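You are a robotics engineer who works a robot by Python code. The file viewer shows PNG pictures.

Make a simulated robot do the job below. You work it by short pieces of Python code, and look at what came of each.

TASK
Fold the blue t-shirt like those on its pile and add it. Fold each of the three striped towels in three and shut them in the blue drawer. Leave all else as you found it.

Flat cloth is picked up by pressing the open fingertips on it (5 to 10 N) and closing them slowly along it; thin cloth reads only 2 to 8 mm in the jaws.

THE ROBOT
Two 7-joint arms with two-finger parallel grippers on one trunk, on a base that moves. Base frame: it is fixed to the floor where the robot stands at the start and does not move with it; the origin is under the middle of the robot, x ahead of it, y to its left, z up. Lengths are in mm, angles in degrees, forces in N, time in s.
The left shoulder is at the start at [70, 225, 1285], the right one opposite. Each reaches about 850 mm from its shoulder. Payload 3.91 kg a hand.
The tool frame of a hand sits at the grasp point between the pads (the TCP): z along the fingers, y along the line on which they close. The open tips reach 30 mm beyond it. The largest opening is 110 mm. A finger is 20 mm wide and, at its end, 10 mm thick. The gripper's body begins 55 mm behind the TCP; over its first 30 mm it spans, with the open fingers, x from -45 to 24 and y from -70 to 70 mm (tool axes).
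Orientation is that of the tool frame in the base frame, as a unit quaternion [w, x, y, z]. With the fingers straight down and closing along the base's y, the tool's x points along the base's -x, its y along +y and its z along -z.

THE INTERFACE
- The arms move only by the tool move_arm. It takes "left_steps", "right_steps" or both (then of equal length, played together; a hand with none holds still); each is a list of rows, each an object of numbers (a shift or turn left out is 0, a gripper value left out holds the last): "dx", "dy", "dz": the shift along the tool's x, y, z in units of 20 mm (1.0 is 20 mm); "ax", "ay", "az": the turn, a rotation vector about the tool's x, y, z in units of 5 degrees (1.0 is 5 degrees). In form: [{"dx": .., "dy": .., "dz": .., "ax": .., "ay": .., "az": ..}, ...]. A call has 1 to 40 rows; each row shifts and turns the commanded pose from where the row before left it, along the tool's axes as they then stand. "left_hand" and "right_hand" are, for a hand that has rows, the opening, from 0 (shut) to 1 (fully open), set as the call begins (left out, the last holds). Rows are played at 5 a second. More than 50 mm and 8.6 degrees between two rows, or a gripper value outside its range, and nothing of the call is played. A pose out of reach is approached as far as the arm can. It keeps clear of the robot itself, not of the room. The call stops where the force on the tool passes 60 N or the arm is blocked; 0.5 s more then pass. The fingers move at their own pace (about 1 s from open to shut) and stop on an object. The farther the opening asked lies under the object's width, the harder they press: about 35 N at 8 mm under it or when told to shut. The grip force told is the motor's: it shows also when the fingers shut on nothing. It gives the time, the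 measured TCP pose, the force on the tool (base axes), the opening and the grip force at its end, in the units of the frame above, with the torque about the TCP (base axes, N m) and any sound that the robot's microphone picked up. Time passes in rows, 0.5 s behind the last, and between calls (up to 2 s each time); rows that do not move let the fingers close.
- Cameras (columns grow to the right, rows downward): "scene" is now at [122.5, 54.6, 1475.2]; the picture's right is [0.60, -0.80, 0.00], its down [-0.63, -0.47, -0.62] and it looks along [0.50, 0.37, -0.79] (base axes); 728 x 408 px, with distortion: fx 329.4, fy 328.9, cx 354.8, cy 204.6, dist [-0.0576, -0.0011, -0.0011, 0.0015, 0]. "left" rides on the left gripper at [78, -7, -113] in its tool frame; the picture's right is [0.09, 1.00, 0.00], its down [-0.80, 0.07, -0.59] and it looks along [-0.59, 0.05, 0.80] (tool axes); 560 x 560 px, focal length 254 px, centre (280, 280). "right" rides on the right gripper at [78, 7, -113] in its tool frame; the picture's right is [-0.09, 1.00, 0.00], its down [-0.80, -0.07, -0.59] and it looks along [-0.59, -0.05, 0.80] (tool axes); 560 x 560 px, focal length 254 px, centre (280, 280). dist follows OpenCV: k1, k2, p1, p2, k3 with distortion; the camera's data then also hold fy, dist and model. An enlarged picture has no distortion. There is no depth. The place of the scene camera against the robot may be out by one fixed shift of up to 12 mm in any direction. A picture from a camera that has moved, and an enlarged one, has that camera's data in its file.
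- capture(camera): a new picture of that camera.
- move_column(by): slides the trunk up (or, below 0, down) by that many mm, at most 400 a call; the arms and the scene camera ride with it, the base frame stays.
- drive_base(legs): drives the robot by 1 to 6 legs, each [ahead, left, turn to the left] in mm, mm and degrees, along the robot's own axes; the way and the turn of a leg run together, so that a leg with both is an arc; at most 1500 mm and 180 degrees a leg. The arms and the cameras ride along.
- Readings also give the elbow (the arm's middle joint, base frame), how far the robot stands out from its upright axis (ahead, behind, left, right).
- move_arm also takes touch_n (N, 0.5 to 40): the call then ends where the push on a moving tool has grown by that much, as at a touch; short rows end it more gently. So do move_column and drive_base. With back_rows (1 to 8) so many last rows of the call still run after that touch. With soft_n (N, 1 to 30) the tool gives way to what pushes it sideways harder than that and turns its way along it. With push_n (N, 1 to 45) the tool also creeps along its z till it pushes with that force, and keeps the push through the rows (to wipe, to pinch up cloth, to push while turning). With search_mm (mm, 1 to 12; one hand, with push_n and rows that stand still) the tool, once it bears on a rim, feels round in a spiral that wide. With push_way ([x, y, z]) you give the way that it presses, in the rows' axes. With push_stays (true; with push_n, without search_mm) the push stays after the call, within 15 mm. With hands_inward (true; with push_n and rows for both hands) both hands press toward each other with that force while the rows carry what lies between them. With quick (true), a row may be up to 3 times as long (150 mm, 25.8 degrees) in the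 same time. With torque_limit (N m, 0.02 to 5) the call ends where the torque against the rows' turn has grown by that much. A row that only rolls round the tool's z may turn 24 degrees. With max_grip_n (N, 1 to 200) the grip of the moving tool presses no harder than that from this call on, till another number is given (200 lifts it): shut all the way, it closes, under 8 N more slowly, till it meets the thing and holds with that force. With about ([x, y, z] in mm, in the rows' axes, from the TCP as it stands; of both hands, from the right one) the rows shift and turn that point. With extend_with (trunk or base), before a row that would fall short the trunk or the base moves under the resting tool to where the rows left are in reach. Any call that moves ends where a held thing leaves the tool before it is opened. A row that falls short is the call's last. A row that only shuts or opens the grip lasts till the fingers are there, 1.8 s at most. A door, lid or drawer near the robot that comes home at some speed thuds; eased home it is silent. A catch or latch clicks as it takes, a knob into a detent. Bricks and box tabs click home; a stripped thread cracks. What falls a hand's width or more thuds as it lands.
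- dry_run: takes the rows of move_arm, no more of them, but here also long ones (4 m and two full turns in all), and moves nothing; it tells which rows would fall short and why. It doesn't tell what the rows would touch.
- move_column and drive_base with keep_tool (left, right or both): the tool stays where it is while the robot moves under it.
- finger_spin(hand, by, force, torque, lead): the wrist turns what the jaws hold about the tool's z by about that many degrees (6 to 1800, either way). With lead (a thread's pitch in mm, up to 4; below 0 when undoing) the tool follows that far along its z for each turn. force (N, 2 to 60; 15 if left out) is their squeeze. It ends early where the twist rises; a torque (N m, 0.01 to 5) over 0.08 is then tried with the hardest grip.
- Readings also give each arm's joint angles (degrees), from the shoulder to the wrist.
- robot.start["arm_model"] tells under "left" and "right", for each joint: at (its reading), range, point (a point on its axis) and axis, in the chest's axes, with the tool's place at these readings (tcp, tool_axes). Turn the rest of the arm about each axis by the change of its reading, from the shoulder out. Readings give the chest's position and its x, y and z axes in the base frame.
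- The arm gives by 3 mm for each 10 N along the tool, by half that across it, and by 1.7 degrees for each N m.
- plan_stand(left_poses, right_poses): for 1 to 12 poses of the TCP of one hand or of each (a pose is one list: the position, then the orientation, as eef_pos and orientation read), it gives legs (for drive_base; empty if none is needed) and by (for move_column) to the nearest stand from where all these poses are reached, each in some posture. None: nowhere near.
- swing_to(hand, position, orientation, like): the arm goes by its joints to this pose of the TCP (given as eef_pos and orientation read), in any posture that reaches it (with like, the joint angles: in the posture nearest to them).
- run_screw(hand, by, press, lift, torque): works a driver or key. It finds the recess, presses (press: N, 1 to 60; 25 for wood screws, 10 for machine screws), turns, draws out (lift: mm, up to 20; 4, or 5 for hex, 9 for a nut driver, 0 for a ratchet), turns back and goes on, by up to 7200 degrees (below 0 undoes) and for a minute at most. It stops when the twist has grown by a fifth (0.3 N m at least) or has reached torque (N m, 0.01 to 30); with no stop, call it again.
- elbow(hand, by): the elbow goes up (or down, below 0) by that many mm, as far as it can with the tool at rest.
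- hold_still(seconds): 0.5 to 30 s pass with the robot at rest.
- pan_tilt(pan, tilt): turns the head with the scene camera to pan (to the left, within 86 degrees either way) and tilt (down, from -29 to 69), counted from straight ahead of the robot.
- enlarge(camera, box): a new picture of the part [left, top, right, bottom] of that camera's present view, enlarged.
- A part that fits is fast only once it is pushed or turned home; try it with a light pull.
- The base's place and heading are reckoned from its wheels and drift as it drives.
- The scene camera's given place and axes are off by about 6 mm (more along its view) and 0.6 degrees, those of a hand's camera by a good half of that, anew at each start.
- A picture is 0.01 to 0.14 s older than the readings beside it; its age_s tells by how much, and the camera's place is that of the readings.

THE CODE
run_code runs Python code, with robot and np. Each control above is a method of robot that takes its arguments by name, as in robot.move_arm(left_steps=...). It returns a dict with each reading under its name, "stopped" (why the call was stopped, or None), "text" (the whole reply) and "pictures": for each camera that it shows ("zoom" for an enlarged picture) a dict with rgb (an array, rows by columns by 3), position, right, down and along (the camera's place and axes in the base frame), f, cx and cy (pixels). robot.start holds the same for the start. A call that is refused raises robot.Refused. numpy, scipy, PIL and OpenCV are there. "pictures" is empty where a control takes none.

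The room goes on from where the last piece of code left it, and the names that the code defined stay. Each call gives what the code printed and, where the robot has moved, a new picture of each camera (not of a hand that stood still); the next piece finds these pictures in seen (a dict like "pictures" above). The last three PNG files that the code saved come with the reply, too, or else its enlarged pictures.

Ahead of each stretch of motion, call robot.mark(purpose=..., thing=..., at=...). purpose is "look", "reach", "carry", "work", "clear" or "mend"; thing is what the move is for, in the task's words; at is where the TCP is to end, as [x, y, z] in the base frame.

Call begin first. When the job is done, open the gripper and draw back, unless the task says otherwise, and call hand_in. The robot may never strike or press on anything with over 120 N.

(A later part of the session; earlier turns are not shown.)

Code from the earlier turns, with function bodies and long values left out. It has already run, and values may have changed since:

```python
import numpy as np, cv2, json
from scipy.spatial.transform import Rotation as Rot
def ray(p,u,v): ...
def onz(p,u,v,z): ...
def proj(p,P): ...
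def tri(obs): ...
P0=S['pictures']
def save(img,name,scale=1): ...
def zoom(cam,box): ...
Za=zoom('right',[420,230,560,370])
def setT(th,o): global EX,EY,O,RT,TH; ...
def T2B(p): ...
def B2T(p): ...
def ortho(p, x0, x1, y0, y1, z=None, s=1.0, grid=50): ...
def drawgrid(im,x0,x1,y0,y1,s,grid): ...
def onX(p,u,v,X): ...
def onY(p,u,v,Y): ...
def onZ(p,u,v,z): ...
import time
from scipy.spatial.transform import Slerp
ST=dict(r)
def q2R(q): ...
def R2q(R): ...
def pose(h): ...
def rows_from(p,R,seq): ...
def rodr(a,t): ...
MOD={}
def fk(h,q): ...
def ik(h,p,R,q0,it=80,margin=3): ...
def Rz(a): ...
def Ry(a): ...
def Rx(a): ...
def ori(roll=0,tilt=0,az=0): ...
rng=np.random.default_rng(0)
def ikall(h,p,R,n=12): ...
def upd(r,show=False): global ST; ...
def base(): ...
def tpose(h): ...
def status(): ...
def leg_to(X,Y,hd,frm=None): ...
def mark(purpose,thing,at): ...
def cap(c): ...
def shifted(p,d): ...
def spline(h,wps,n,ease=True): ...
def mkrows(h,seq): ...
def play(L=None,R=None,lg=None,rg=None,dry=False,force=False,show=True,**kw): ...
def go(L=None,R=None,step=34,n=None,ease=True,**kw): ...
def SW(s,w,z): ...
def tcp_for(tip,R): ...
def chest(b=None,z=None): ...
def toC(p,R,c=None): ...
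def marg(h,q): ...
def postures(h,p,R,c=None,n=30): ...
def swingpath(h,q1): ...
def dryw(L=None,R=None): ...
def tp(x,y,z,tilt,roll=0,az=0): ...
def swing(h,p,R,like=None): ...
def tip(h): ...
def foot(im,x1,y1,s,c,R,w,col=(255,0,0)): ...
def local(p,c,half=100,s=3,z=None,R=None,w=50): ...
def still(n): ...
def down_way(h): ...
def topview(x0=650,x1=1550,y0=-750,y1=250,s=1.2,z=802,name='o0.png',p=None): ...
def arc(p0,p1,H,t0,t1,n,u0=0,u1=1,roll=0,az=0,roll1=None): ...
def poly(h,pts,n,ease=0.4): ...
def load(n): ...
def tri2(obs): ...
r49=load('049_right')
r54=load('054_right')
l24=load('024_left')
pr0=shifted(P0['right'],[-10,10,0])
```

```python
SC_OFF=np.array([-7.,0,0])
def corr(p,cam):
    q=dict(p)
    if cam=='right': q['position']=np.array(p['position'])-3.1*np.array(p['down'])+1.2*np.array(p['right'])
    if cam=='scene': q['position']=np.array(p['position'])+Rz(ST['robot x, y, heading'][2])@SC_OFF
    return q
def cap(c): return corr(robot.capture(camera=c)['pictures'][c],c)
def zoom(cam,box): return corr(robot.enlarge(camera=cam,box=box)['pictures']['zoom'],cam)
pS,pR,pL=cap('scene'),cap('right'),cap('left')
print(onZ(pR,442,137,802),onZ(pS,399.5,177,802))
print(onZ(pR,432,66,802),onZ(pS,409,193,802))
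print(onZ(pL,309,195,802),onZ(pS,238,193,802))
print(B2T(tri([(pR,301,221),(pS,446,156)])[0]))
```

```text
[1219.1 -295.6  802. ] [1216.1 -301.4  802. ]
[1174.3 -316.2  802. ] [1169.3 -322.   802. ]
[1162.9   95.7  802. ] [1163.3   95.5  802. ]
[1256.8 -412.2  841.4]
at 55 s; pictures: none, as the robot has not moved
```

```python
gl=np.array([1136,73,802.]);gr=np.array([1231,-440,802.])
Lw=[tp(1140,72,845,0,-70),tp(*(gl+[0,0,5]),0,-90)];Rw=[tp(1235,-438,850,0,70),tp(*(gr+[0,0,5]),0,90)]
dryw(Lw+[tp(1090,73,850,10,-90),tp(1030,73,815,35,-90)],Rw+[tp(1085,-440,945,10,90),tp(940,-440,820,35,90)])
mark('reach','blue t-shirt',Lw[-1][0])
go(Lw,Rw,lg=40/110,rg=40/110,n=17)
def press(hands,N=7,n=5):
    return upd(robot.move_arm(**{h+'_steps':still(n) for h in hands},push_n=N,push_way=down_way(hands[0])),False)
def shut(hands,N=7,n=6,grip=35):
    r=upd(robot.move_arm(**{h+'_steps':still(n) for h in hands},**{h+'_hand':0 for h in hands},push_n=N,push_way=down_way(hands[0]),max_grip_n=grip),True)
    for h in hands: print(h,'tip',tip(h))
BOTH=('left','right')
press(BOTH);status();print(tip('left'),tip('right'))
```

```text
DRY: every row is in reach
left joints allow a turn about the tool's z of: [220.0, -150.0]|right joints allow a turn about the tool's z of: [360.0, -220.0]
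t 59.1 base(T) [ 621.6 -201.2    0.8] chest z 1303.5 head [0.1, 60.0]
  left [1135.9   73.4  837.3] z [0.0, 0.0, -1.0] x [-0.0, 1.0, 0.0] w 38.9 gf 0.0 F [ 0.3 -0.   2.2] q [87, 36, -126, 77, -52, 5, 43] elb [ 937.  195. 1278.]
  right [1232.1 -440.2  835.7] z [-0.0, 0.0, -1.0] x [0.0, -1.0, -0.0] w 41.2 gf 0.1 F [-0.9  0.7  1.5] q [81, 19, -125, 44, -55, 19, 35] elb [ 979. -499. 1246.]
left joints allow a turn about the tool's z of: [220.0, -150.0]|right joints allow a turn about the tool's z of: [360.0, -220.0]
t 60.7 base(T) [ 621.6 -201.2    0.8] chest z 1303.6 head [0.1, 60.0]
  left [1135.9   73.1  832.4] z [-0.0, 0.0, -1.0] x [-0.0, 1.0, 0.0] w 38.9 gf 0.0 F [1.  0.1 5.8] q [86, 36, -126, 76, -51, 5, 43] elb [ 938.  193. 1274.]
  right [1232.5 -440.2  832.6] z [0.0, 0.0, -1.0] x [0.0, -1.0, -0.0] w 39.3 gf 0.0 F [-1.3  1.3  6.6] q [80, 18, -125, 43, -55, 19, 35] elb [ 979. -495. 1242.]
[1135.8   73.1  802.4] [1232.6 -440.1  802.6]
at 61 s; pictures: scene, right, left
```

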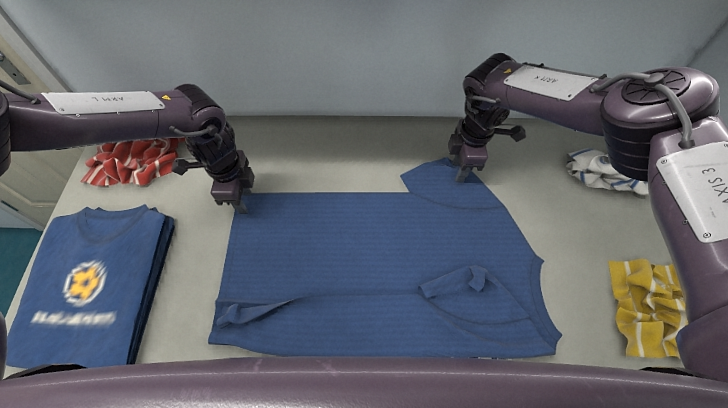

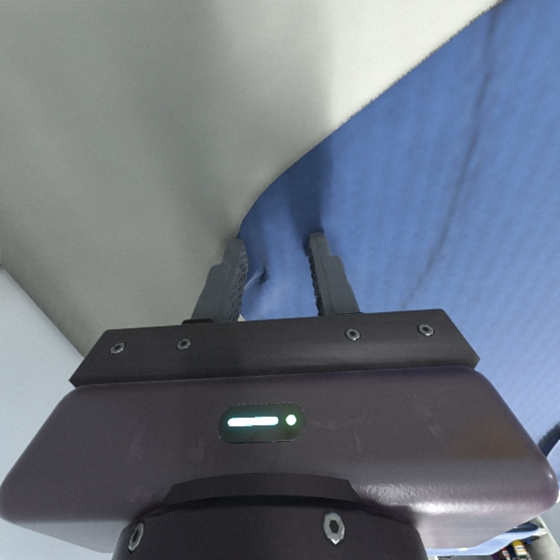

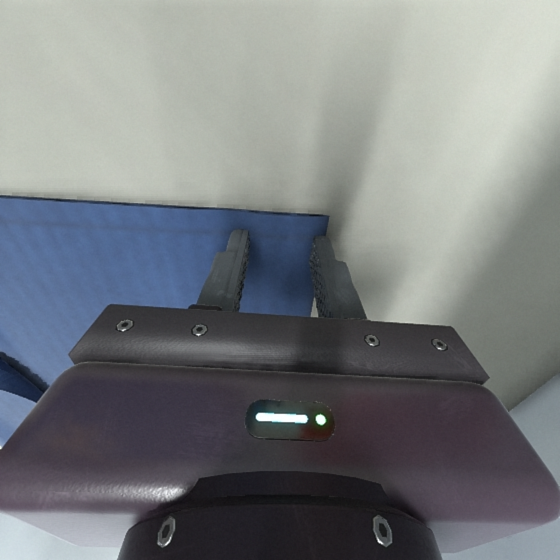

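```python
shut(BOTH)
def handzoom(name='z.png',box=[180,160,380,360]):
    a=zoom('left',box);b=zoom('right',box);save(np.hstack([a['rgb'],b['rgb']]),name)
handzoom()
P4=topview(750,1400)
```

```text
left joints allow a turn about the tool's z of: [220.0, -150.0]|right joints allow a turn about the tool's z of: [360.0, -220.0]
t 67.0 base(T) [ 621.6 -201.2    0.8] chest z 1303.5 head [0.1, 60.0]
  left [1135.5   73.1  832.4] z [-0.0, -0.0, -1.0] x [-0.0, 1.0, -0.0] w 3.9 gf 35.3 F [-0.2 -0.9  7.2] q [86, 36, -126, 76, -52, 6, 42] elb [ 938.  193. 1273.]
  right [1232.2 -440.   832.6] z [0.0, 0.0, -1.0] x [-0.0, -1.0, -0.0] w 3.6 gf 11.0 F [-2.2  0.8  8.5] q [80, 18, -125, 43, -55, 19, 35] elb [ 979. -494. 1241.]
left tip [1135.4   73.   802.4]
right tip [1232.2 -440.   802.6]
at 67 s; pictures: scene, right, left, z.png, o0.png
```

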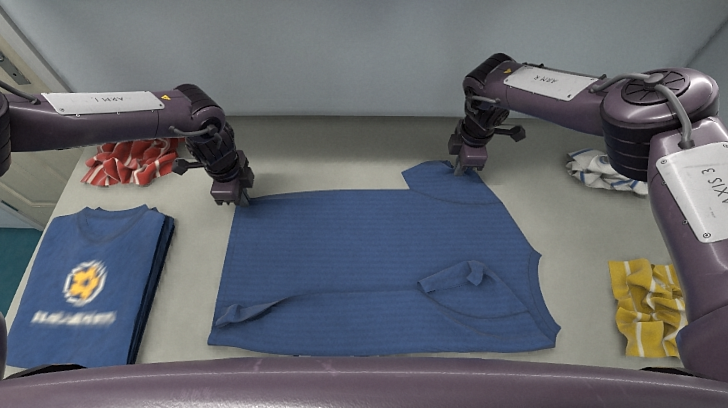

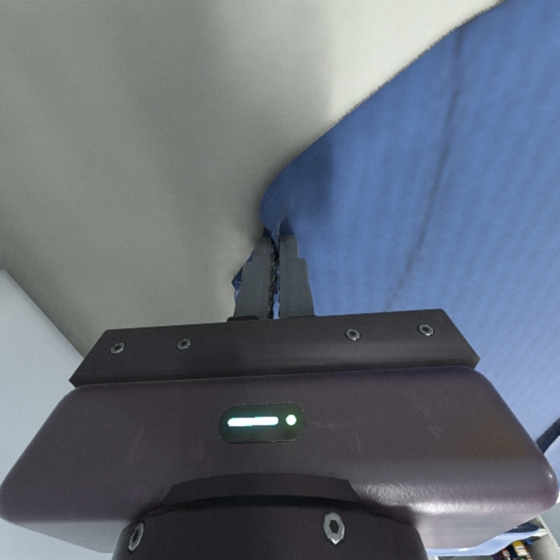

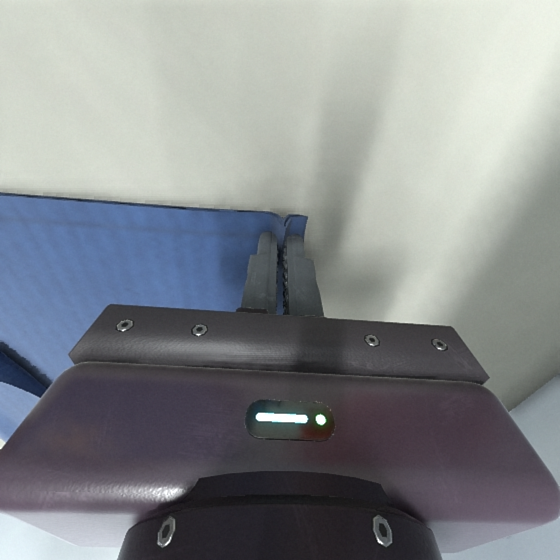

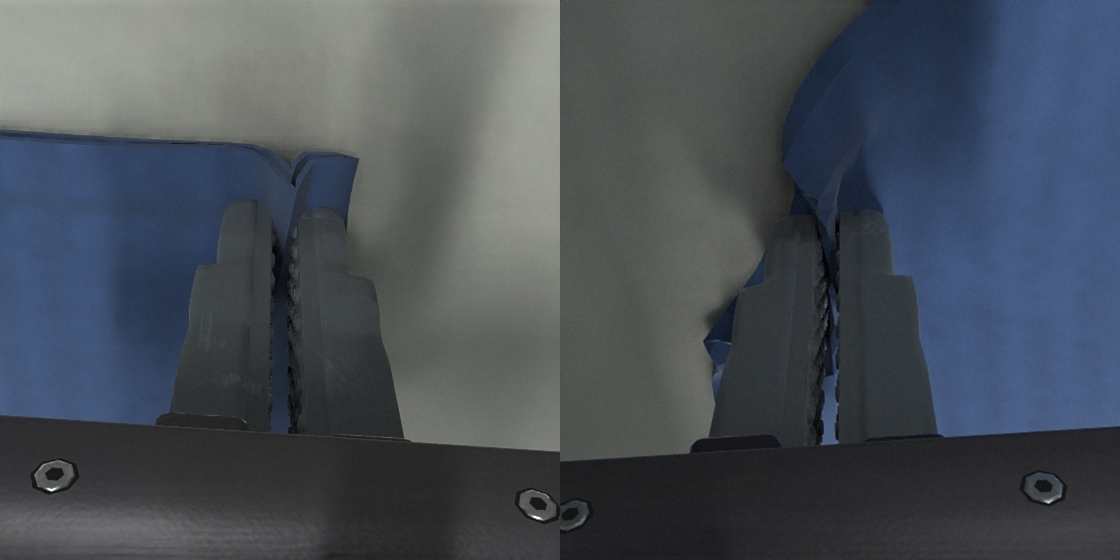

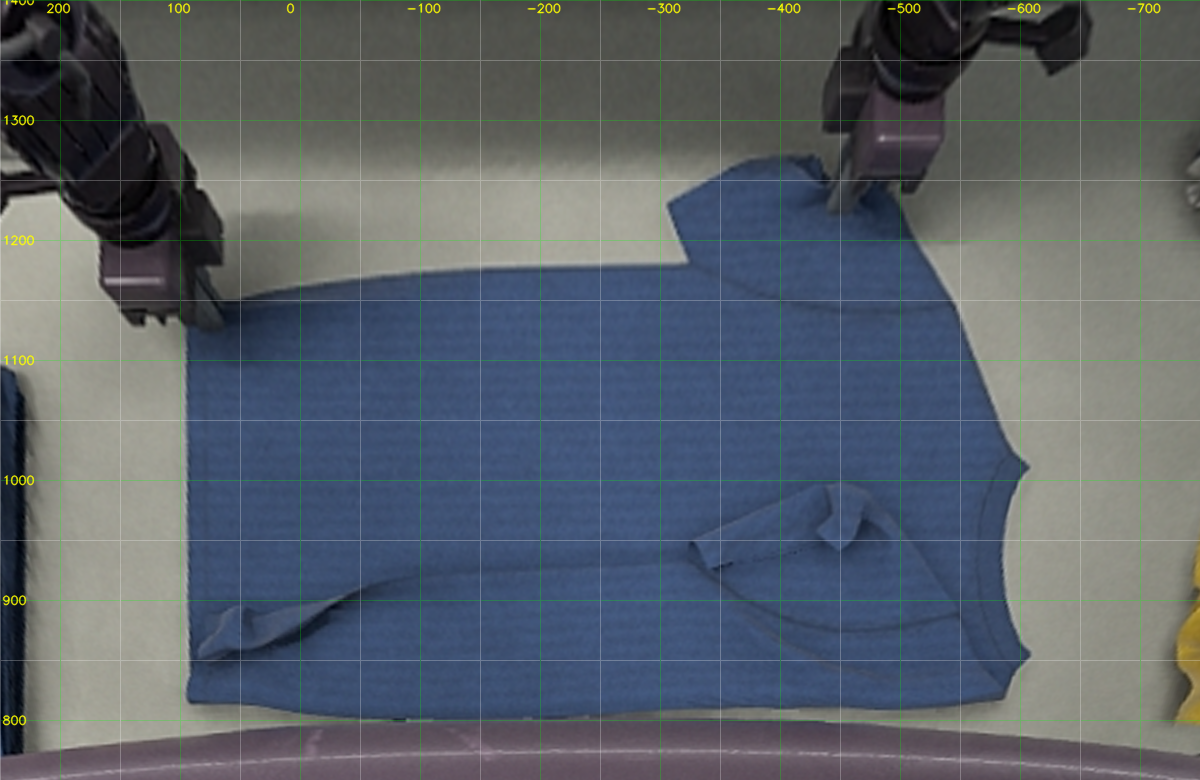

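```python
La=poly('left',[(0.42,[1092,73,846],ori(-90,8)),(0.55,[1078,73,848],ori(-90,14)),(1,[1048,73,820],ori(-90,32))],20)
Ra=poly('right',[(0.42,[1106,-440,926],ori(90,8)),(0.55,[1072,-440,926],ori(90,14)),(1,[976,-440,830],ori(90,32))],20)
mark('work','blue t-shirt',La[-1][0])
play(La,Ra)
P4=topview(750,1300)
```

```text
left joints allow a turn about the tool's z of: [200.0, -160.0]|right joints allow a turn about the tool's z of: [170.0, -180.0]
t 72.2 base(T) [ 621.6 -201.2    0.8] chest z 1304.0 head [0.1, 60.0]
  left [1033.1   73.   843.5] z [0.53, 0.0, -0.85] x [-0.0, 1.0, 0.0] w 3.8 gf 34.9 F [1.1 0.6 1.4] q [70, 68, -122, 116, -10, -42, 18] elb [ 800.  301. 1251.]
  right [ 959.7 -440.7  852.5] z [0.53, -0.0, -0.85] x [-0.0, -1.0, 0.0] w 3.4 gf 9.9 F [-1.8 -0.1 -0.7] q [62, 74, -126, 127, 9, -52, 3] elb [ 781. -705. 1247.]
at 72 s; pictures: scene, right, left, o0.png
```

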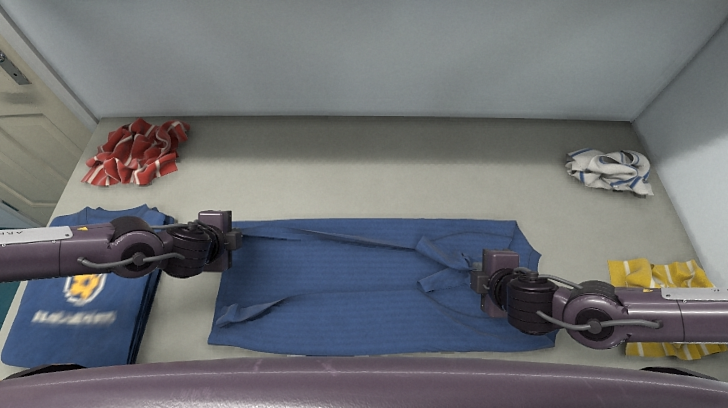

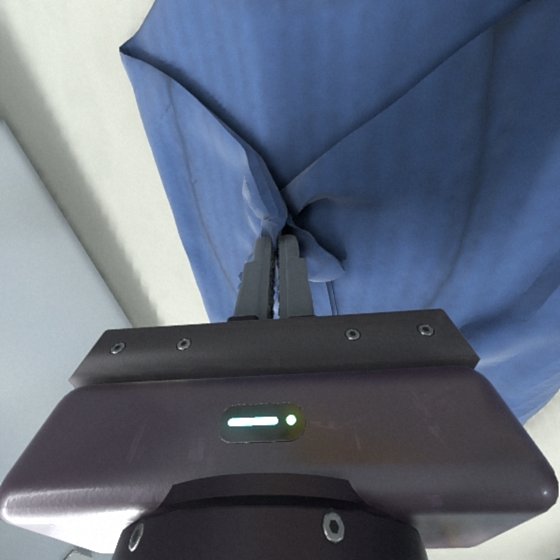

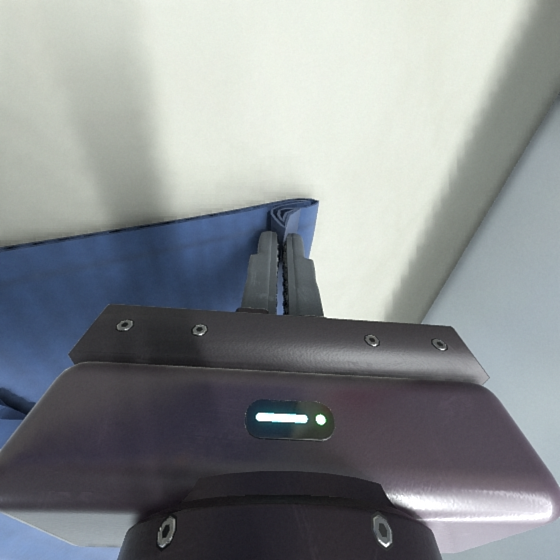

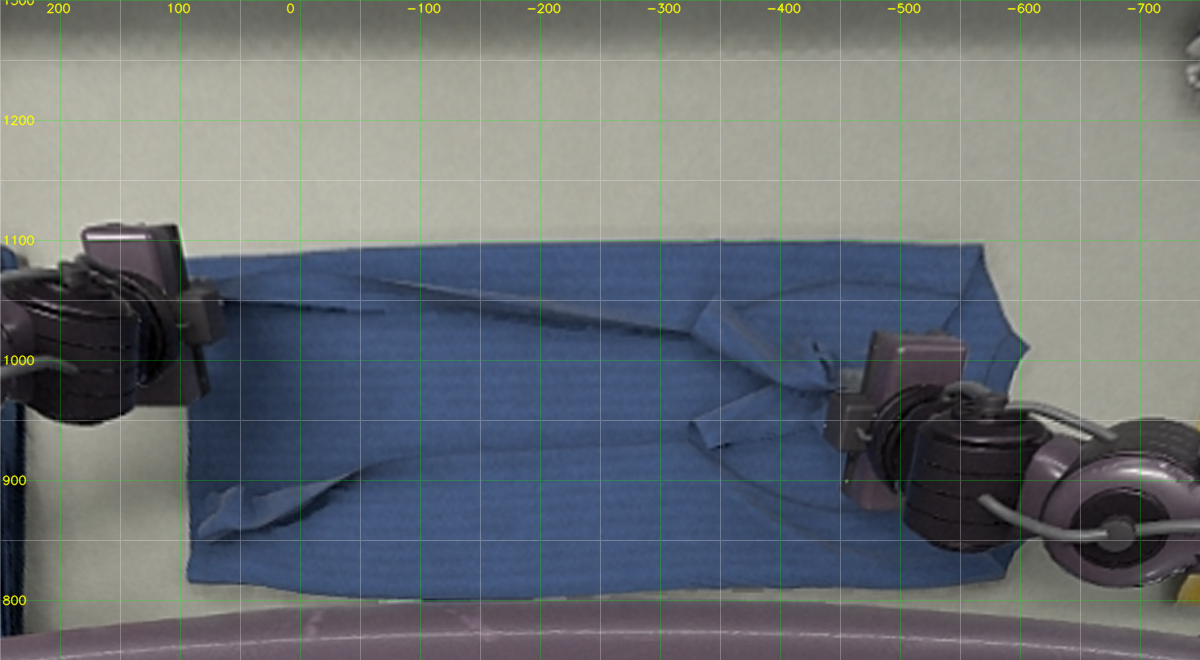

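```python
mark('work','blue t-shirt',tp(1026,73,819,45,-90)[0])
go([tp(1026,73,819,45,-90)],[tp(937,-440,826,45,90)],n=5)
P4=topview(750,1300)
```

```text
left joints allow a turn about the tool's z of: [160.0, -190.0]|right joints allow a turn about the tool's z of: [210.0, -140.0]
t 73.8 base(T) [ 621.6 -201.2    0.8] chest z 1303.9 head [0.1, 60.0]
  left [1005.1   72.5  840.4] z [0.7, 0.0, -0.71] x [0.0, 1.0, 0.0] w 3.8 gf 34.8 F [4.  1.2 1.4] q [55, 69, -126, 117, 34, -44, -12] elb [ 779.  302. 1224.]
  right [ 915.8 -440.4  847.1] z [0.71, 0.0, -0.71] x [-0.0, -1.0, -0.01] w 3.4 gf 10.2 F [ 0.1  0.8 -2.5] q [40, 66, -131, 124, 66, -44, -35] elb [ 775. -689. 1190.]
at 74 s; pictures: scene, right, left, o0.png
```

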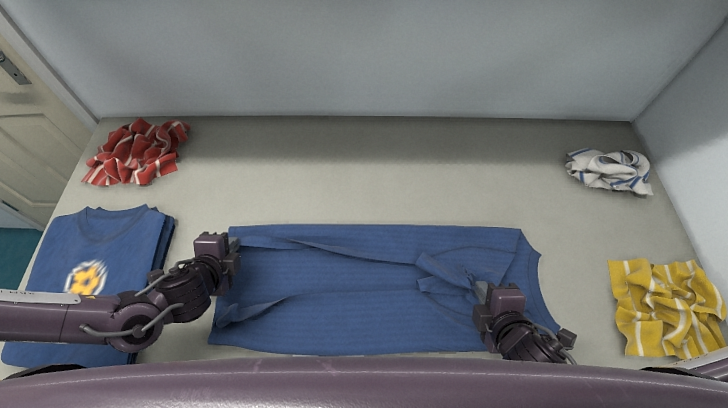

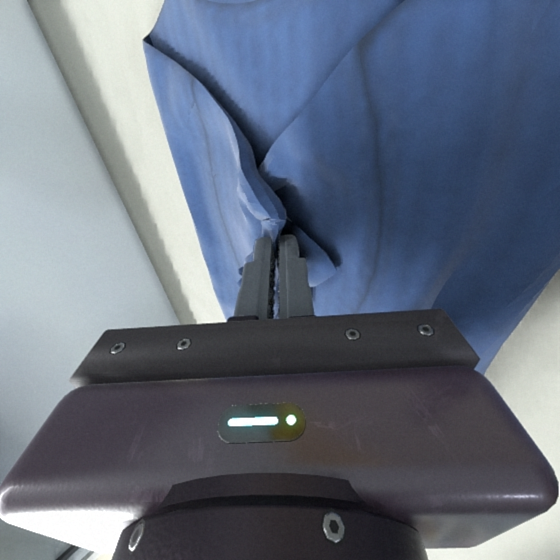

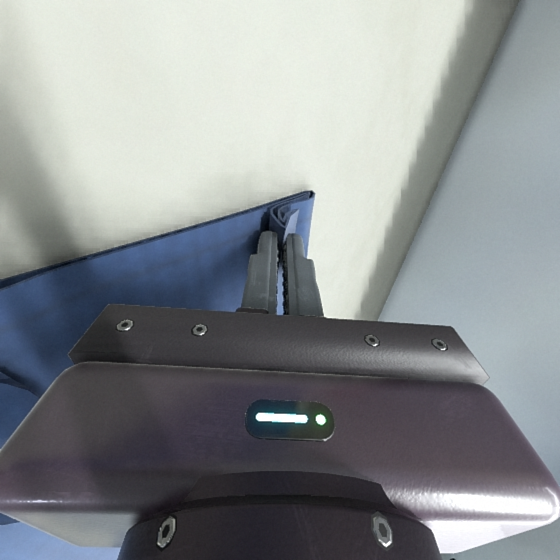

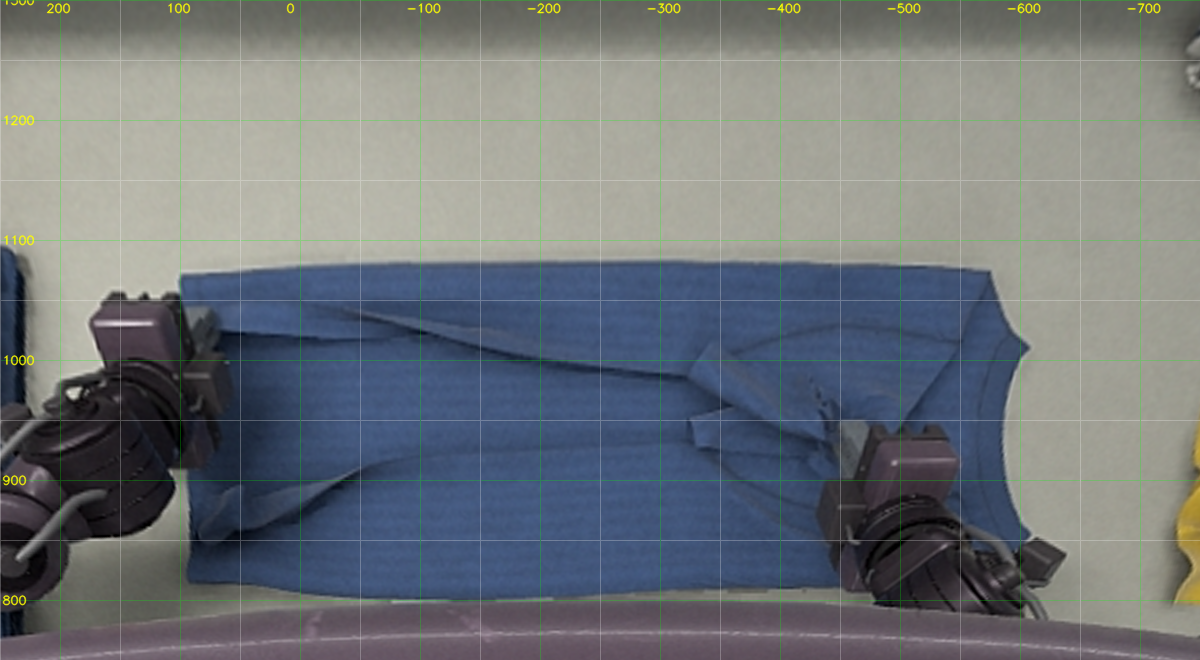

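```python
def hold(h,n): 
    p,R=tpose(h);return [(p,R)]*n
def back(h,d,up=0,n=4):
    p,R=tpose(h);return [(p+(-R[:,2]*d+np.array([0,0,up]))*k/n,R) for k in range(1,n+1)]
mark('clear','blue t-shirt',tp(1000,73,900,20,-90)[0])
def after(h,seq,wps,n):
    # continue a sequence with straight legs
    p,R=seq[-1];out=list(seq)
    for (p2,R2),m in zip(wps,n):
        sl=Slerp([0,1],Rot.from_matrix(np.array([R,R2])))
        out+=[(p+(np.array(p2)-p)*k/m,sl(k/m).as_matrix()) for k in range(1,m+1)];p,R=np.array(p2),R2
    return out
La=after('left',hold('left',3)+back('left',35,6,3),[tp(995,80,910,20,-90)],[4])
Ra=after('right',hold('right',3)+back('right',35,6,3),[tp(930,-450,915,20,90)],[4])
play(La,Ra,lg=0.18,rg=0.18)
P4=topview(750,1300)
```

```text
left joints allow a turn about the tool's z of: [210.0, -130.0]|right joints allow a turn about the tool's z of: [120.0, -210.0]
t 78.0 base(T) [ 621.6 -201.2    0.8] chest z 1303.4 head [0.1, 60.0]
  left [983.9  80.2 938. ] z [0.35, -0.0, -0.94] x [0.0, 1.0, -0.0] w 19.6 gf 0.0 F [1.7 0.1 0.3] q [74, 80, -102, 132, -54, -34, 40] elb [ 749.  321. 1281.]
  right [ 920.5 -449.   943.5] z [0.34, -0.0, -0.94] x [-0.0, -1.0, 0.0] w 19.3 gf 0.1 F [-0.8 -0.2 -0.6] q [50, 86, -83, 144, -55, -44, 44] elb [ 733. -719. 1277.]
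at 78 s; pictures: scene, right, left, o0.png
```

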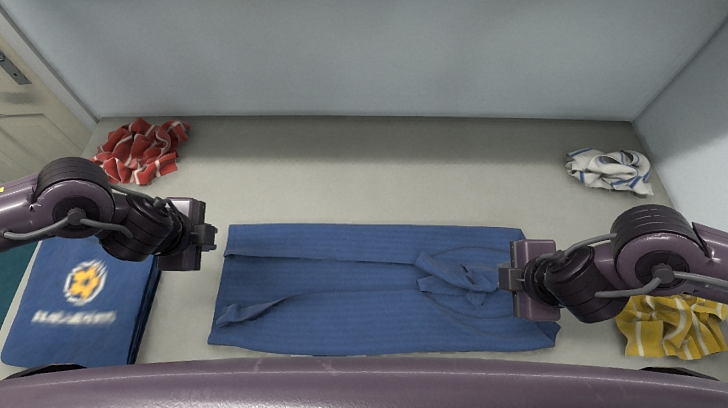

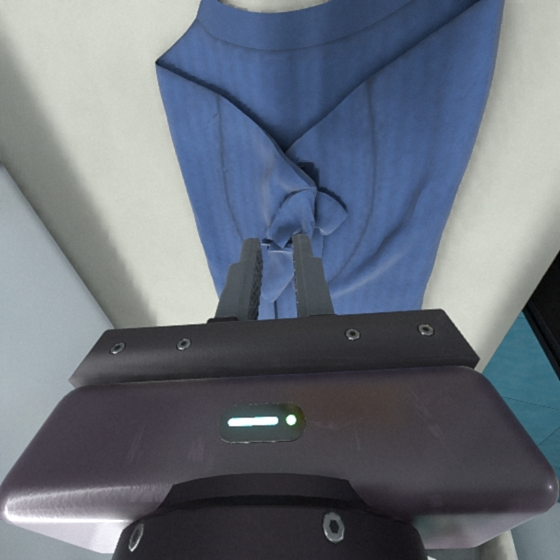

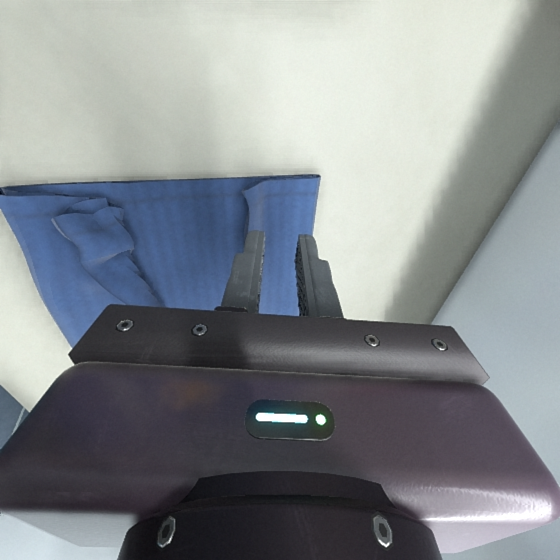

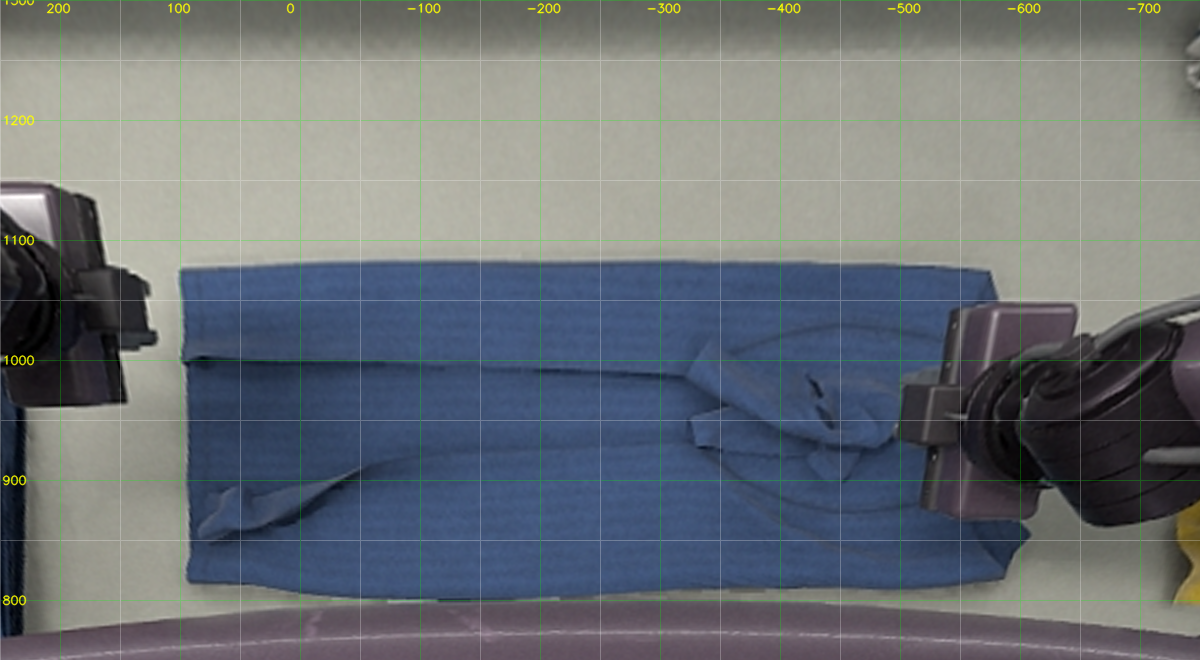

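```python
def P7(pr): return [float(v) for v in T2B(pr[0])]+R2q(RT@pr[1])
def stand(L=None,R=None):
    a={}
    if L:a['left_poses']=[P7(x) for x in L]
    if R:a['right_poses']=[P7(x) for x in R]
    r=robot.plan_stand(**a);print(r['text']);return r
def hp(X,Y,z,side,fwd=0,roll=180):
    R=Rx(side)@ori(roll,fwd);return (tcp_for([X,Y,z],R),R)   # side>0: fingers point to +Y
print(hp(0,0,0,30)[1][:,2].round(2).tolist())
Lf=[hp(840,-559,802,0),hp(840,-400,960,0),hp(840,-255,1100,-10),hp(840,-100,960,-25),hp(840,45,825,-38)]
Rf=[hp(1048,-559,802,0),hp(1048,-400,960,0),hp(1048,-255,1100,-10),hp(1048,-100,960,-25),hp(1048,45,825,-38)]
stand(Lf,Rf);stand(Lf[:3],Rf[:3]);stand(Lf[2:],Rf[2:])
def track(h,seq,c,q0,sub=4):
    q=np.array(q0,float);out=[];mid=MOD[h]['rg'].mean(1);hw=(MOD[h]['rg'][:,1]-MOD[h]['rg'][:,0])/2;prev=None
    for p,R in seq:
        steps=[(p,R)] if prev is None else [(prev[0]+(p-prev[0])*k/sub,Slerp([0,1],Rot.from_matrix(np.array([prev[1],R])))(k/sub).as_matrix()) for k in range(1,sub+1)]
        worst=0
        for pp_,RR in steps:
            pc,Rc=toC(pp_,RR,c)
            for _ in range(2):
                u=(q-mid)/hw;q=q-np.clip(25*u**5,-8,8)
                q,e=ik(h,pc,Rc,q,25)
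            worst=max(worst,e)
        prev=(p,R);out.append((q.copy(),worst))
    return out
QO=np.array([75,55,-110,100,-55,-15,-45.])
def evalstand(b,z,L,R,verbose=False,ql=QO,qr=QO):
    c=chest(b,z);res=[]
    for h,s,q0 in(('left',L,ql),('right',R,qr)):
        if not s: continue
        o=track(h,s,c,q0);res.append((max(e for q,e in o),min(marg(h,q) for q,e in o),min(q[3] for q,e in o)))
        if verbose:
            for q,e in o: print(h,q.round(),round(e),(c[0]+c[1]@fk(h,q)[2][3]).round())
    return np.round(res).astype(int).tolist()
for z in(1304,1400):
  for b in([480,-480,0],[520,-480,0],[520,-520,15],[560,-520,15],[500,-420,10]):
    print(z,b,evalstand(b,z,Lf[:3],Rf[:3]))
  for b in([480,-50,0],[520,-50,0],[520,-120,15],[560,-120,15],[540,-180,25]):
    print(z,b,evalstand(b,z,Lf[2:],Rf[2:]))
```

```text
[0.0, 0.5, -0.87]
legs: None
by: None
legs: [[75.0, -375.0, 0.0], [0.0, 0.0, 30.0]]
by: 100.0
legs: None
by: None
1304 [480, -480, 0] [[0, 3, 77], [98, 3, 27]]
1304 [520, -480, 0] [[0, 3, 83], [86, 3, 47]]
1304 [520, -520, 15] [[0, 3, 78], [58, 3, 59]]
1304 [560, -520, 15] [[0, 3, 85], [44, 3, 48]]
1304 [500, -420, 10] [[5, 3, 54], [26, 3, 44]]
1304 [480, -50, 0] [[0, 5, 81], [79, 3, 37]]
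1304 [520, -50, 0] [[0, 5, 88], [77, 3, 42]]
1304 [520, -120, 15] [[0, 6, 91], [106, 3, 53]]
1304 [560, -120, 15] [[0, 6, 99], [85, 3, 36]]
1304 [540, -180, 25] [[0, 6, 93], [92, 3, 38]]
1400 [480, -480, 0] [[0, 3, 59], [234, 3, 5]]
1400 [520, -480, 0] [[0, 3, 66], [85, 3, 30]]
1400 [520, -520, 15] [[0, 3, 60], [52, 3, 36]]
1400 [560, -520, 15] [[0, 3, 68], [42, 3, 43]]
1400 [500, -420, 10] [[48, 3, 45], [24, 3, 38]]
1400 [480, -50, 0] [[0, 5, 79], [110, 3, 26]]
1400 [520, -50, 0] [[0, 5, 86], [90, 3, 33]]
1400 [520, -120, 15] [[0, 5, 83], [83, 3, 23]]
1400 [560, -120, 15] [[0, 5, 90], [116, 3, 48]]
1400 [540, -180, 25] [[0, 5, 74], [113, 3, 36]]
at 78 s; pictures: scene
```

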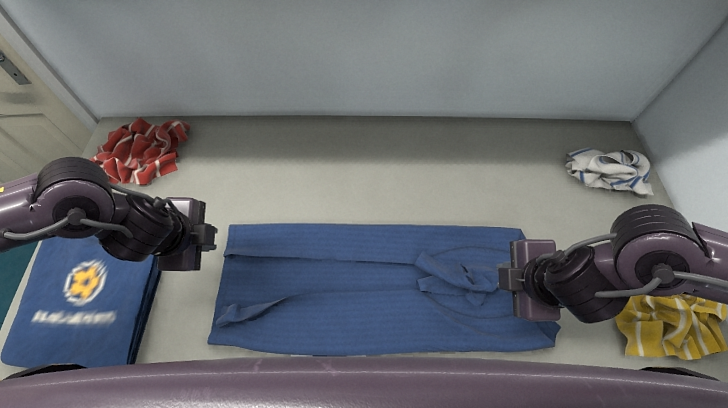

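```python
def spheres(h,q,c):
    p,R,pts,_=fk(h,q);S_=[]
    for a,b,r,n in((pts[1],pts[3],58,4),(pts[3],pts[5],50,6),(pts[5],p-R[:,2]*110,44,2)):
        for u in np.linspace(0,1,n): S_.append(np.r_[a+(b-a)*u,r])
    for y in(-55,0,55): S_.append(np.r_[p+R@np.array([-10,y,-88]),38])
    S_.append(np.r_[p+R@np.array([85,0,-120]),26]);S_.append(np.r_[p+R@np.array([0,0,-15]),25])
    return np.array(S_)
def clear(ql,qr,c):
    A=spheres('left',ql,c);B=spheres('right',qr,c)
    d=np.linalg.norm(A[:,None,:3]-B[None,:,:3],axis=2)-A[:,None,3]-B[None,:,3]
    body=[]
    for S_ in(A[3:],B[3:]):
        e=np.maximum(np.maximum(np.array([-120,-150,-260])-S_[:,:3],S_[:,:3]-np.array([140,150,70])),0)
        body.append((np.linalg.norm(e,axis=1)-S_[:,3]).min());body.append((np.linalg.norm(S_[:,:3]-[70,0,210],axis=1)-S_[:,3]-120).min())
    return min(d.min(),999),min(body)
def evalstand(b,z,L,R,verbose=False,ql=QO,qr=QO):
    c=chest(b,z);a=track('left',L,c,ql,3);o=track('right',R,c,qr,3)
    cl=np.array([clear(x[0],y[0],c) for x,y in zip(a,o)])
    if verbose:
        for x,y,k in zip(a,o,cl):print(x[0].round(),round(x[1]),y[0].round(),round(y[1]),k.round())
    return [round(max(e for q,e in a)),round(max(e for q,e in o)),round(min(marg('left',q) for q,e in a)),round(min(marg('right',q) for q,e in o))]+cl.min(0).round().astype(int).tolist()
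t0=time.time()
def fold2(X,fwd,side,roll=180): return [hp(X,-255,1100,-12,fwd,roll),hp(X,-100,960,-side*0.7,fwd,roll),hp(X,45,825,-side,fwd,roll)]
def fold1(X,fwd,f0,roll=180): return [hp(X,-559,802,0,f0,roll),hp(X,-400,960,0,fwd,roll),hp(X,-255,1100,-12,fwd,roll)]
for nm,XL,XR in(('Rfar',840,1048),('Lfar',1048,840)):
  for fwd in(15,30):
    for b in([500,-350,0],[500,-280,0],[560,-280,-15],[560,-200,-30]):
        print(nm,'1',fwd,b,evalstand(b,1330,fold1(XL,fwd,15),fold1(XR,fwd,15)))
    for b in([500,-30,0],[500,60,0],[540,60,-15],[560,100,-30],[560,150,-40]):
        print(nm,'2',fwd,b,evalstand(b,1330,fold2(XL,fwd,38),fold2(XR,fwd,38)))
print(time.time()-t0)
```

```text
Rfar 1 15 [500, -350, 0] [54, 8, 3, 3, 30, -41]
Rfar 1 15 [500, -280, 0] [33, 0, 3, 3, 36, -46]
Rfar 1 15 [560, -280, -15] [104, 10, 3, 3, 15, -11]
Rfar 1 15 [560, -200, -30] [98, 20, 3, 3, 24, -1]
Rfar 2 15 [500, -30, 0] [0, 39, 5, 3, 21, 60]
Rfar 2 15 [500, 60, 0] [52, 3, 3, 3, 21, 86]
Rfar 2 15 [540, 60, -15] [6, 25, 3, 3, 16, 49]
Rfar 2 15 [560, 100, -30] [0, 42, 4, 3, -2, 34]
Rfar 2 15 [560, 150, -40] [0, 51, 4, 3, -39, 30]
Rfar 1 30 [500, -350, 0] [59, 0, 3, 3, -1, -50]
Rfar 1 30 [500, -280, 0] [33, 0, 3, 3, 14, -50]
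Rfar 1 30 [560, -280, -15] [105, 0, 3, 3, -1, 5]
Rfar 1 30 [560, -200, -30] [98, 0, 3, 4, 9, 10]
Rfar 2 30 [500, -30, 0] [16, 17, 3, 3, 16, 40]
Rfar 2 30 [500, 60, 0] [64, 0, 3, 3, 18, 40]
Rfar 2 30 [540, 60, -15] [40, 0, 3, 3, 3, 4]
Rfar 2 30 [560, 100, -30] [18, 16, 3, 3, -14, 7]
Rfar 2 30 [560, 150, -40] [15, 23, 3, 3, -25, 10]
Lfar 1 15 [500, -350, 0] [54, 0, 3, 3, -42, 5]
Lfar 1 15 [500, -280, 0] [99, 0, 3, 3, -56, 9]
Lfar 1 15 [560, -280, -15] [28, 0, 3, 3, -25, -26]
Lfar 1 15 [560, -200, -30] [28, 0, 3, 4, -9, -11]
Lfar 2 15 [500, -30, 0] [7, 77, 3, 3, 19, 93]
Lfar 2 15 [500, 60, 0] [79, 41, 3, 3, 41, 93]
Lfar 2 15 [540, 60, -15] [0, 72, 6, 3, 35, 61]
Lfar 2 15 [560, 100, -30] [0, 73, 3, 3, 41, 33]
Lfar 2 15 [560, 150, -40] [0, 40, 3, 3, 41, -23]
Lfar 1 30 [500, -350, 0] [54, 13, 3, 3, -39, -30]
Lfar 1 30 [500, -280, 0] [99, 0, 3, 3, -60, -18]
Lfar 1 30 [560, -280, -15] [9, 18, 3, 3, -33, -40]
Lfar 1 30 [560, -200, -30] [5, 0, 3, 4, -5, -35]
Lfar 2 30 [500, -30, 0] [0, 60, 5, 3, -29, -3]
Lfar 2 30 [500, 60, 0] [72, 59, 3, 3, 14, 40]
Lfar 2 30 [540, 60, -15] [0, 73, 5, 3, -22, 18]
Lfar 2 30 [560, 100, -30] [0, 53, 3, 3, 22, -7]
Lfar 2 30 [560, 150, -40] [0, 33, 3, 3, 25, 0]
2.1526832580566406
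at 78 s; pictures: none, as the robot has not moved
```

```python
def fold1(X,f0,f1,roll=180): return [hp(X,-559,802,0,f0,roll),hp(X,-450,905,-3,(f0+f1)/2,roll),hp(X,-340,1015,-10,f1,roll)]
def fold2(X,f1,f2,side,roll=180): return [hp(X,-170,1015,-10,f1,roll),hp(X,-60,920,-side*0.65,(f1+f2)/2,roll),hp(X,45,825,-side,f2,roll)]
def score(r): return -5*(r[0]+r[1])+min(r[2],12)+min(r[3],12)+min(r[4],30)+min(r[5],40)
for nm,XL,XR in(('Rfar',840,1048),('Lfar',1048,840)):
  for ph in(1,2):
    res=[]
    for k in range(220):
        hd=rng.uniform(-10,35) if nm=='Rfar' else rng.uniform(-50,-5)
        b=[rng.uniform(440,640),(-450 if ph==1 else -60)-hd*7+rng.uniform(-120,160),hd];z=rng.uniform(1280,1420)
        f=(5,15)
        r=evalstand(b,z,fold1(XL,*f),fold1(XR,*f)) if ph==1 else evalstand(b,z,fold2(XL,15,15,38),fold2(XR,15,15,38))
        res.append((score(r),np.round(b).tolist(),round(z),r))
    res.sort(key=lambda x:-x[0]);print(nm,ph)
    for x in res[:6]:print('  ',x)
```

```text
Rfar 1
   (88, [463.0, -685.0, 34.0], 1377, [0, 0, 15, 6, 32, 122])
   (85, [621.0, -618.0, 32.0], 1407, [0, 0, 13, 3, 41, 59])
   (85, [547.0, -595.0, 32.0], 1417, [0, 0, 14, 3, 41, 81])
   (85, [545.0, -544.0, 18.0], 1406, [0, 0, 13, 3, 41, 87])
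   (85, [496.0, -557.0, 18.0], 1398, [0, 0, 16, 3, 34, 103])
   (85, [518.0, -673.0, 35.0], 1402, [0, 0, 19, 3, 41, 113])
Rfar 2
   (69, [486.0, -1.0, 9.0], 1336, [0, 0, 4, 3, 22, 83])
   (45, [486.0, -15.0, 11.0], 1342, [0, 5, 4, 3, 23, 80])
   (37, [527.0, 97.0, -8.0], 1343, [6, 0, 3, 3, 21, 69])
   (24, [575.0, 85.0, -6.0], 1420, [9, 0, 3, 3, 29, 34])
   (20, [524.0, -15.0, 13.0], 1411, [0, 11, 4, 3, 34, 38])
   (8, [549.0, 12.0, 5.0], 1414, [0, 12, 4, 3, 33, 31])
Lfar 1
   (81, [472.0, -310.0, -28.0], 1282, [0, 0, 8, 3, 41, 82])
   (80, [538.0, -207.0, -39.0], 1294, [0, 0, 6, 4, 41, 61])
   (77, [543.0, -248.0, -38.0], 1349, [0, 0, 9, 4, 41, 34])
   (72, [550.0, -196.0, -42.0], 1327, [1, 0, 3, 4, 41, 54])
   (70, [546.0, -288.0, -24.0], 1295, [0, 0, 3, 4, 41, 33])
   (65, [560.0, -239.0, -37.0], 1285, [0, 0, 3, 5, 41, 27])
Lfar 2
   (94, [635.0, 321.0, -49.0], 1412, [0, 0, 14, 27, 41, 62])
   (91, [571.0, 242.0, -45.0], 1405, [0, 0, 13, 9, 41, 47])
   (87, [498.0, 294.0, -47.0], 1394, [0, 0, 7, 10, 41, 75])
   (87, [510.0, 219.0, -40.0], 1392, [0, 0, 16, 5, 41, 51])
   (86, [481.0, 238.0, -49.0], 1351, [0, 0, 12, 4, 41, 51])
   (86, [594.0, 360.0, -45.0], 1376, [0, 0, 4, 21, 41, 87])
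at 78 s; pictures: none, as the robot has not moved
```

```python
XL,XR=842,1046
for ph in(1,2):
    res=[]
    for k in range(400):
        hd=rng.uniform(0,30)
        b=[rng.uniform(450,590),(-440 if ph==1 else 50)-hd*5+rng.uniform(-70,70),hd];z=1370
        r=evalstand(b,z,fold1(XL,0,5),fold1(XR,10,20)) if ph==1 else evalstand(b,z,fold2(XL,5,5,36),fold2(XR,20,22,34))
        res.append((score(r),np.round(b).tolist(),round(z),r))
    res.sort(key=lambda x:-x[0]);print(ph)
    for x in res[:8]:print('  ',x)
```

```text
1
   (56, [479.0, -610.0, 23.0], 1370, [0, 0, 12, 4, 0, 121])
   (56, [482.0, -635.0, 26.0], 1370, [0, 0, 12, 4, 0, 123])
   (55, [475.0, -561.0, 14.0], 1370, [0, 0, 12, 3, 0, 115])
   (55, [454.0, -622.0, 26.0], 1370, [0, 0, 10, 5, 0, 116])
   (55, [452.0, -558.0, 17.0], 1370, [0, 0, 11, 4, 0, 115])
   (55, [472.0, -592.0, 18.0], 1370, [0, 0, 12, 3, 0, 124])
   (55, [465.0, -582.0, 18.0], 1370, [0, 0, 12, 3, 0, 121])
   (55, [488.0, -594.0, 21.0], 1370, [0, 0, 12, 3, 0, 120])
2
   (44, [490.0, 27.0, 3.0], 1370, [0, 0, 7, 4, -7, 78])
   (44, [504.0, -114.0, 26.0], 1370, [0, 0, 8, 3, -7, 89])
   (44, [520.0, -141.0, 29.0], 1370, [0, 0, 8, 3, -7, 69])
   (43, [516.0, -83.0, 23.0], 1370, [0, 0, 7, 3, -7, 73])
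   (43, [526.0, -123.0, 27.0], 1370, [0, 0, 7, 3, -7, 65])
   (43, [515.0, -84.0, 21.0], 1370, [0, 0, 7, 3, -7, 81])
   (43, [501.0, -31.0, 11.0], 1370, [0, 0, 7, 3, -7, 74])
   (43, [508.0, -69.0, 16.0], 1370, [0, 0, 7, 3, -7, 71])
at 78 s; pictures: none, as the robot has not moved
```

```python
def floorview(p,x0,x1,y0,y1,z,s=0.8): return ortho(p,x0,x1,y0,y1,z=z,s=s)
save(np.hstack([floorview(shifted(P0['right'],[-10,10,0]),-300,700,-1100,-200,50,0.7),floorview(load('074_left'),-100,900,-900,200,250,0.7)]),'z.png')
def roomclear(ql,qr,c):
    S_=np.vstack([spheres('left',ql,c),spheres('right',qr,c)]);P=c[0]+S_[:,:3]@c[1].T;r=S_[:,3]
    wall=(P[:,1]-r+1000).min();backw=(1430-P[:,0]-r).min()
    e=np.maximum(np.array([1190,-2000,1345])-P,0);e[:,1]=np.maximum(P[:,1]-640,0);shelf=(np.linalg.norm(e,axis=1)-r).min()
    return wall,backw,shelf
def evalstand(b,z,L,R,verbose=False,ql=QO,qr=QO):
    c=chest(b,z);a=track('left',L,c,ql,3);o=track('right',R,c,qr,3)
    cl=np.array([clear(x[0],y[0],c)+roomclear(x[0],y[0],c) for x,y in zip(a,o)])
    if verbose:
        for x,y,k in zip(a,o,cl):print(x[0].round(),round(x[1]),y[0].round(),round(y[1]),k.round())
    return [round(max(e for q,e in a)),round(max(e for q,e in o)),round(min(marg('left',q) for q,e in a)),round(min(marg('right',q) for q,e in o))]+cl.min(0).round().astype(int).tolist()
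for b in([495,-570,20],[520,-520,15],[520,-490,10],[530,-470,10],[540,-500,20],[520,-450,10],[540,-480,15]):
    print(b,evalstand(b,1370,fold1(XL,10,14),fold1(XR,14,18)))
for b in([512,-75,20],[510,-40,15],[505,-15,10],[520,-20,12]):
    print(b,evalstand(b,1370,fold2(XL,14,14,36),fold2(XR,18,18,33)))
```

```text
[495, -570, 20] [0, 2, 15, 3, 23, 111, 146, 312, 171]
[520, -520, 15] [0, 0, 9, 3, 24, 90, 146, 312, 171]
[520, -490, 10] [0, 0, 7, 3, 24, 91, 154, 312, 171]
[530, -470, 10] [0, 0, 4, 3, 24, 78, 154, 312, 171]
[540, -500, 20] [0, 0, 5, 3, 24, 63, 143, 312, 171]
[520, -450, 10] [0, 0, 3, 3, 24, 82, 163, 312, 171]
[540, -480, 15] [0, 0, 3, 3, 24, 67, 146, 312, 171]
[512, -75, 20] [0, 0, 6, 3, 24, 50, 549, 324, 171]
[510, -40, 15] [0, 0, 5, 3, 24, 56, 550, 324, 171]
[505, -15, 10] [0, 0, 5, 3, 24, 70, 556, 323, 171]
[520, -20, 12] [0, 0, 4, 3, 24, 51, 551, 324, 171]
at 78 s; pictures: z.png
```

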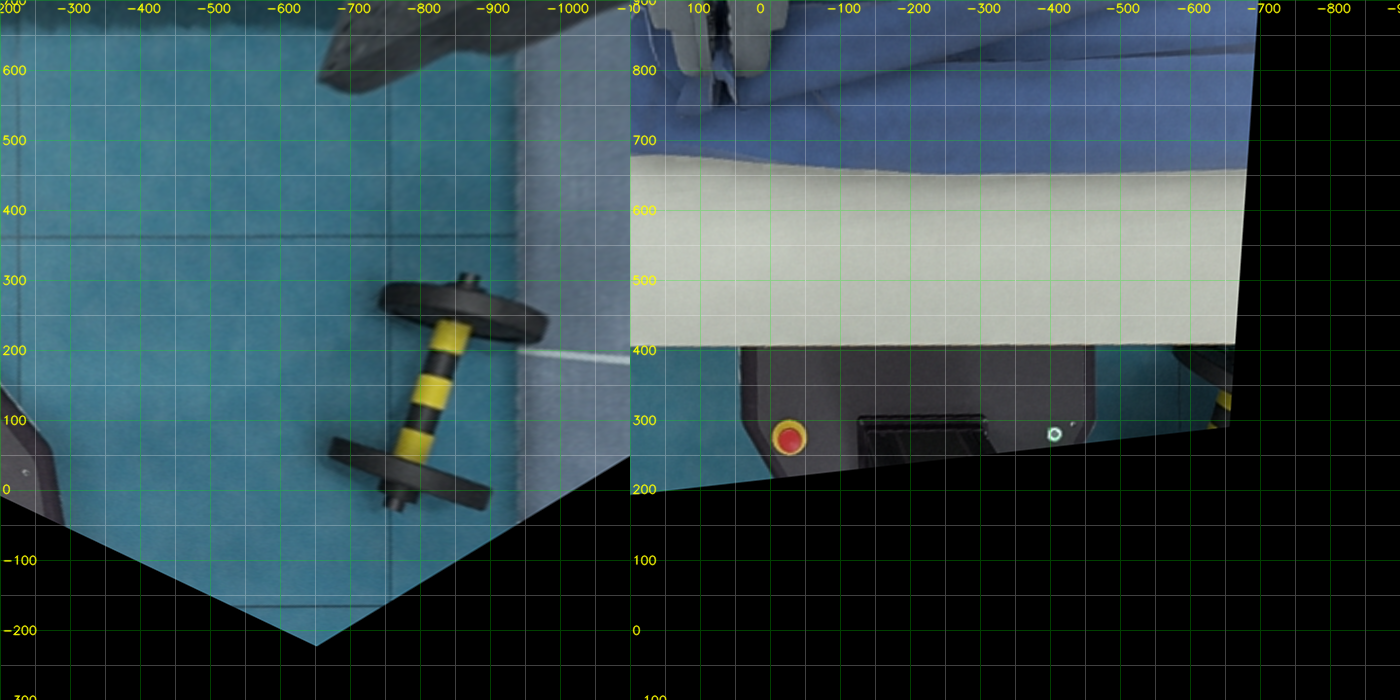

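```python
def rel(pr,b,dz=0):
    b0=base();Rr=Rz(b0[2]-b[2]);p=Rr@(np.array(pr[0])-[b[0],b[1],0])+[b0[0],b0[1],dz];return (p,Rr@pr[1])
B1=[520,-500,12]
mark('reach','blue t-shirt',hp(XL,-559,802,0,10)[0])
upd(robot.move_column(by=60),True)
Lw=[rel(hp(XL,-530,900,0,10),B1)];Rw=[rel(hp(XR,-540,900,0,14),B1)]
print(Lw[0][0],Rw[0][0])
go(Lw,Rw,dry=True)
```

```text
t 79.3 base(T) [ 621.6 -201.2    0.8] chest z 1364.1 head [0.1, 60.0]
  left [984.4  80.3 997.7] z [0.35, -0.0, -0.94] x [0.0, 1.0, -0.0] w 19.6 gf 0.2 F [ 1.9 -0.2  1.6] q [74, 80, -102, 132, -54, -34, 40] elb [ 749.  321. 1342.]
  right [ 920.8 -448.5 1002.4] z [0.34, -0.0, -0.94] x [-0.0, -1.0, 0.0] w 19.3 gf 0.0 F [-1.   0.7 -0.1] q [48, 85, -83, 144, -55, -44, 44] elb [ 733. -719. 1337.]
[ 926.6 -292.1  929.5] [1122.7 -341.2  929.1]
DRY: every row is in reach
at 79 s; pictures: scene, right, left
```

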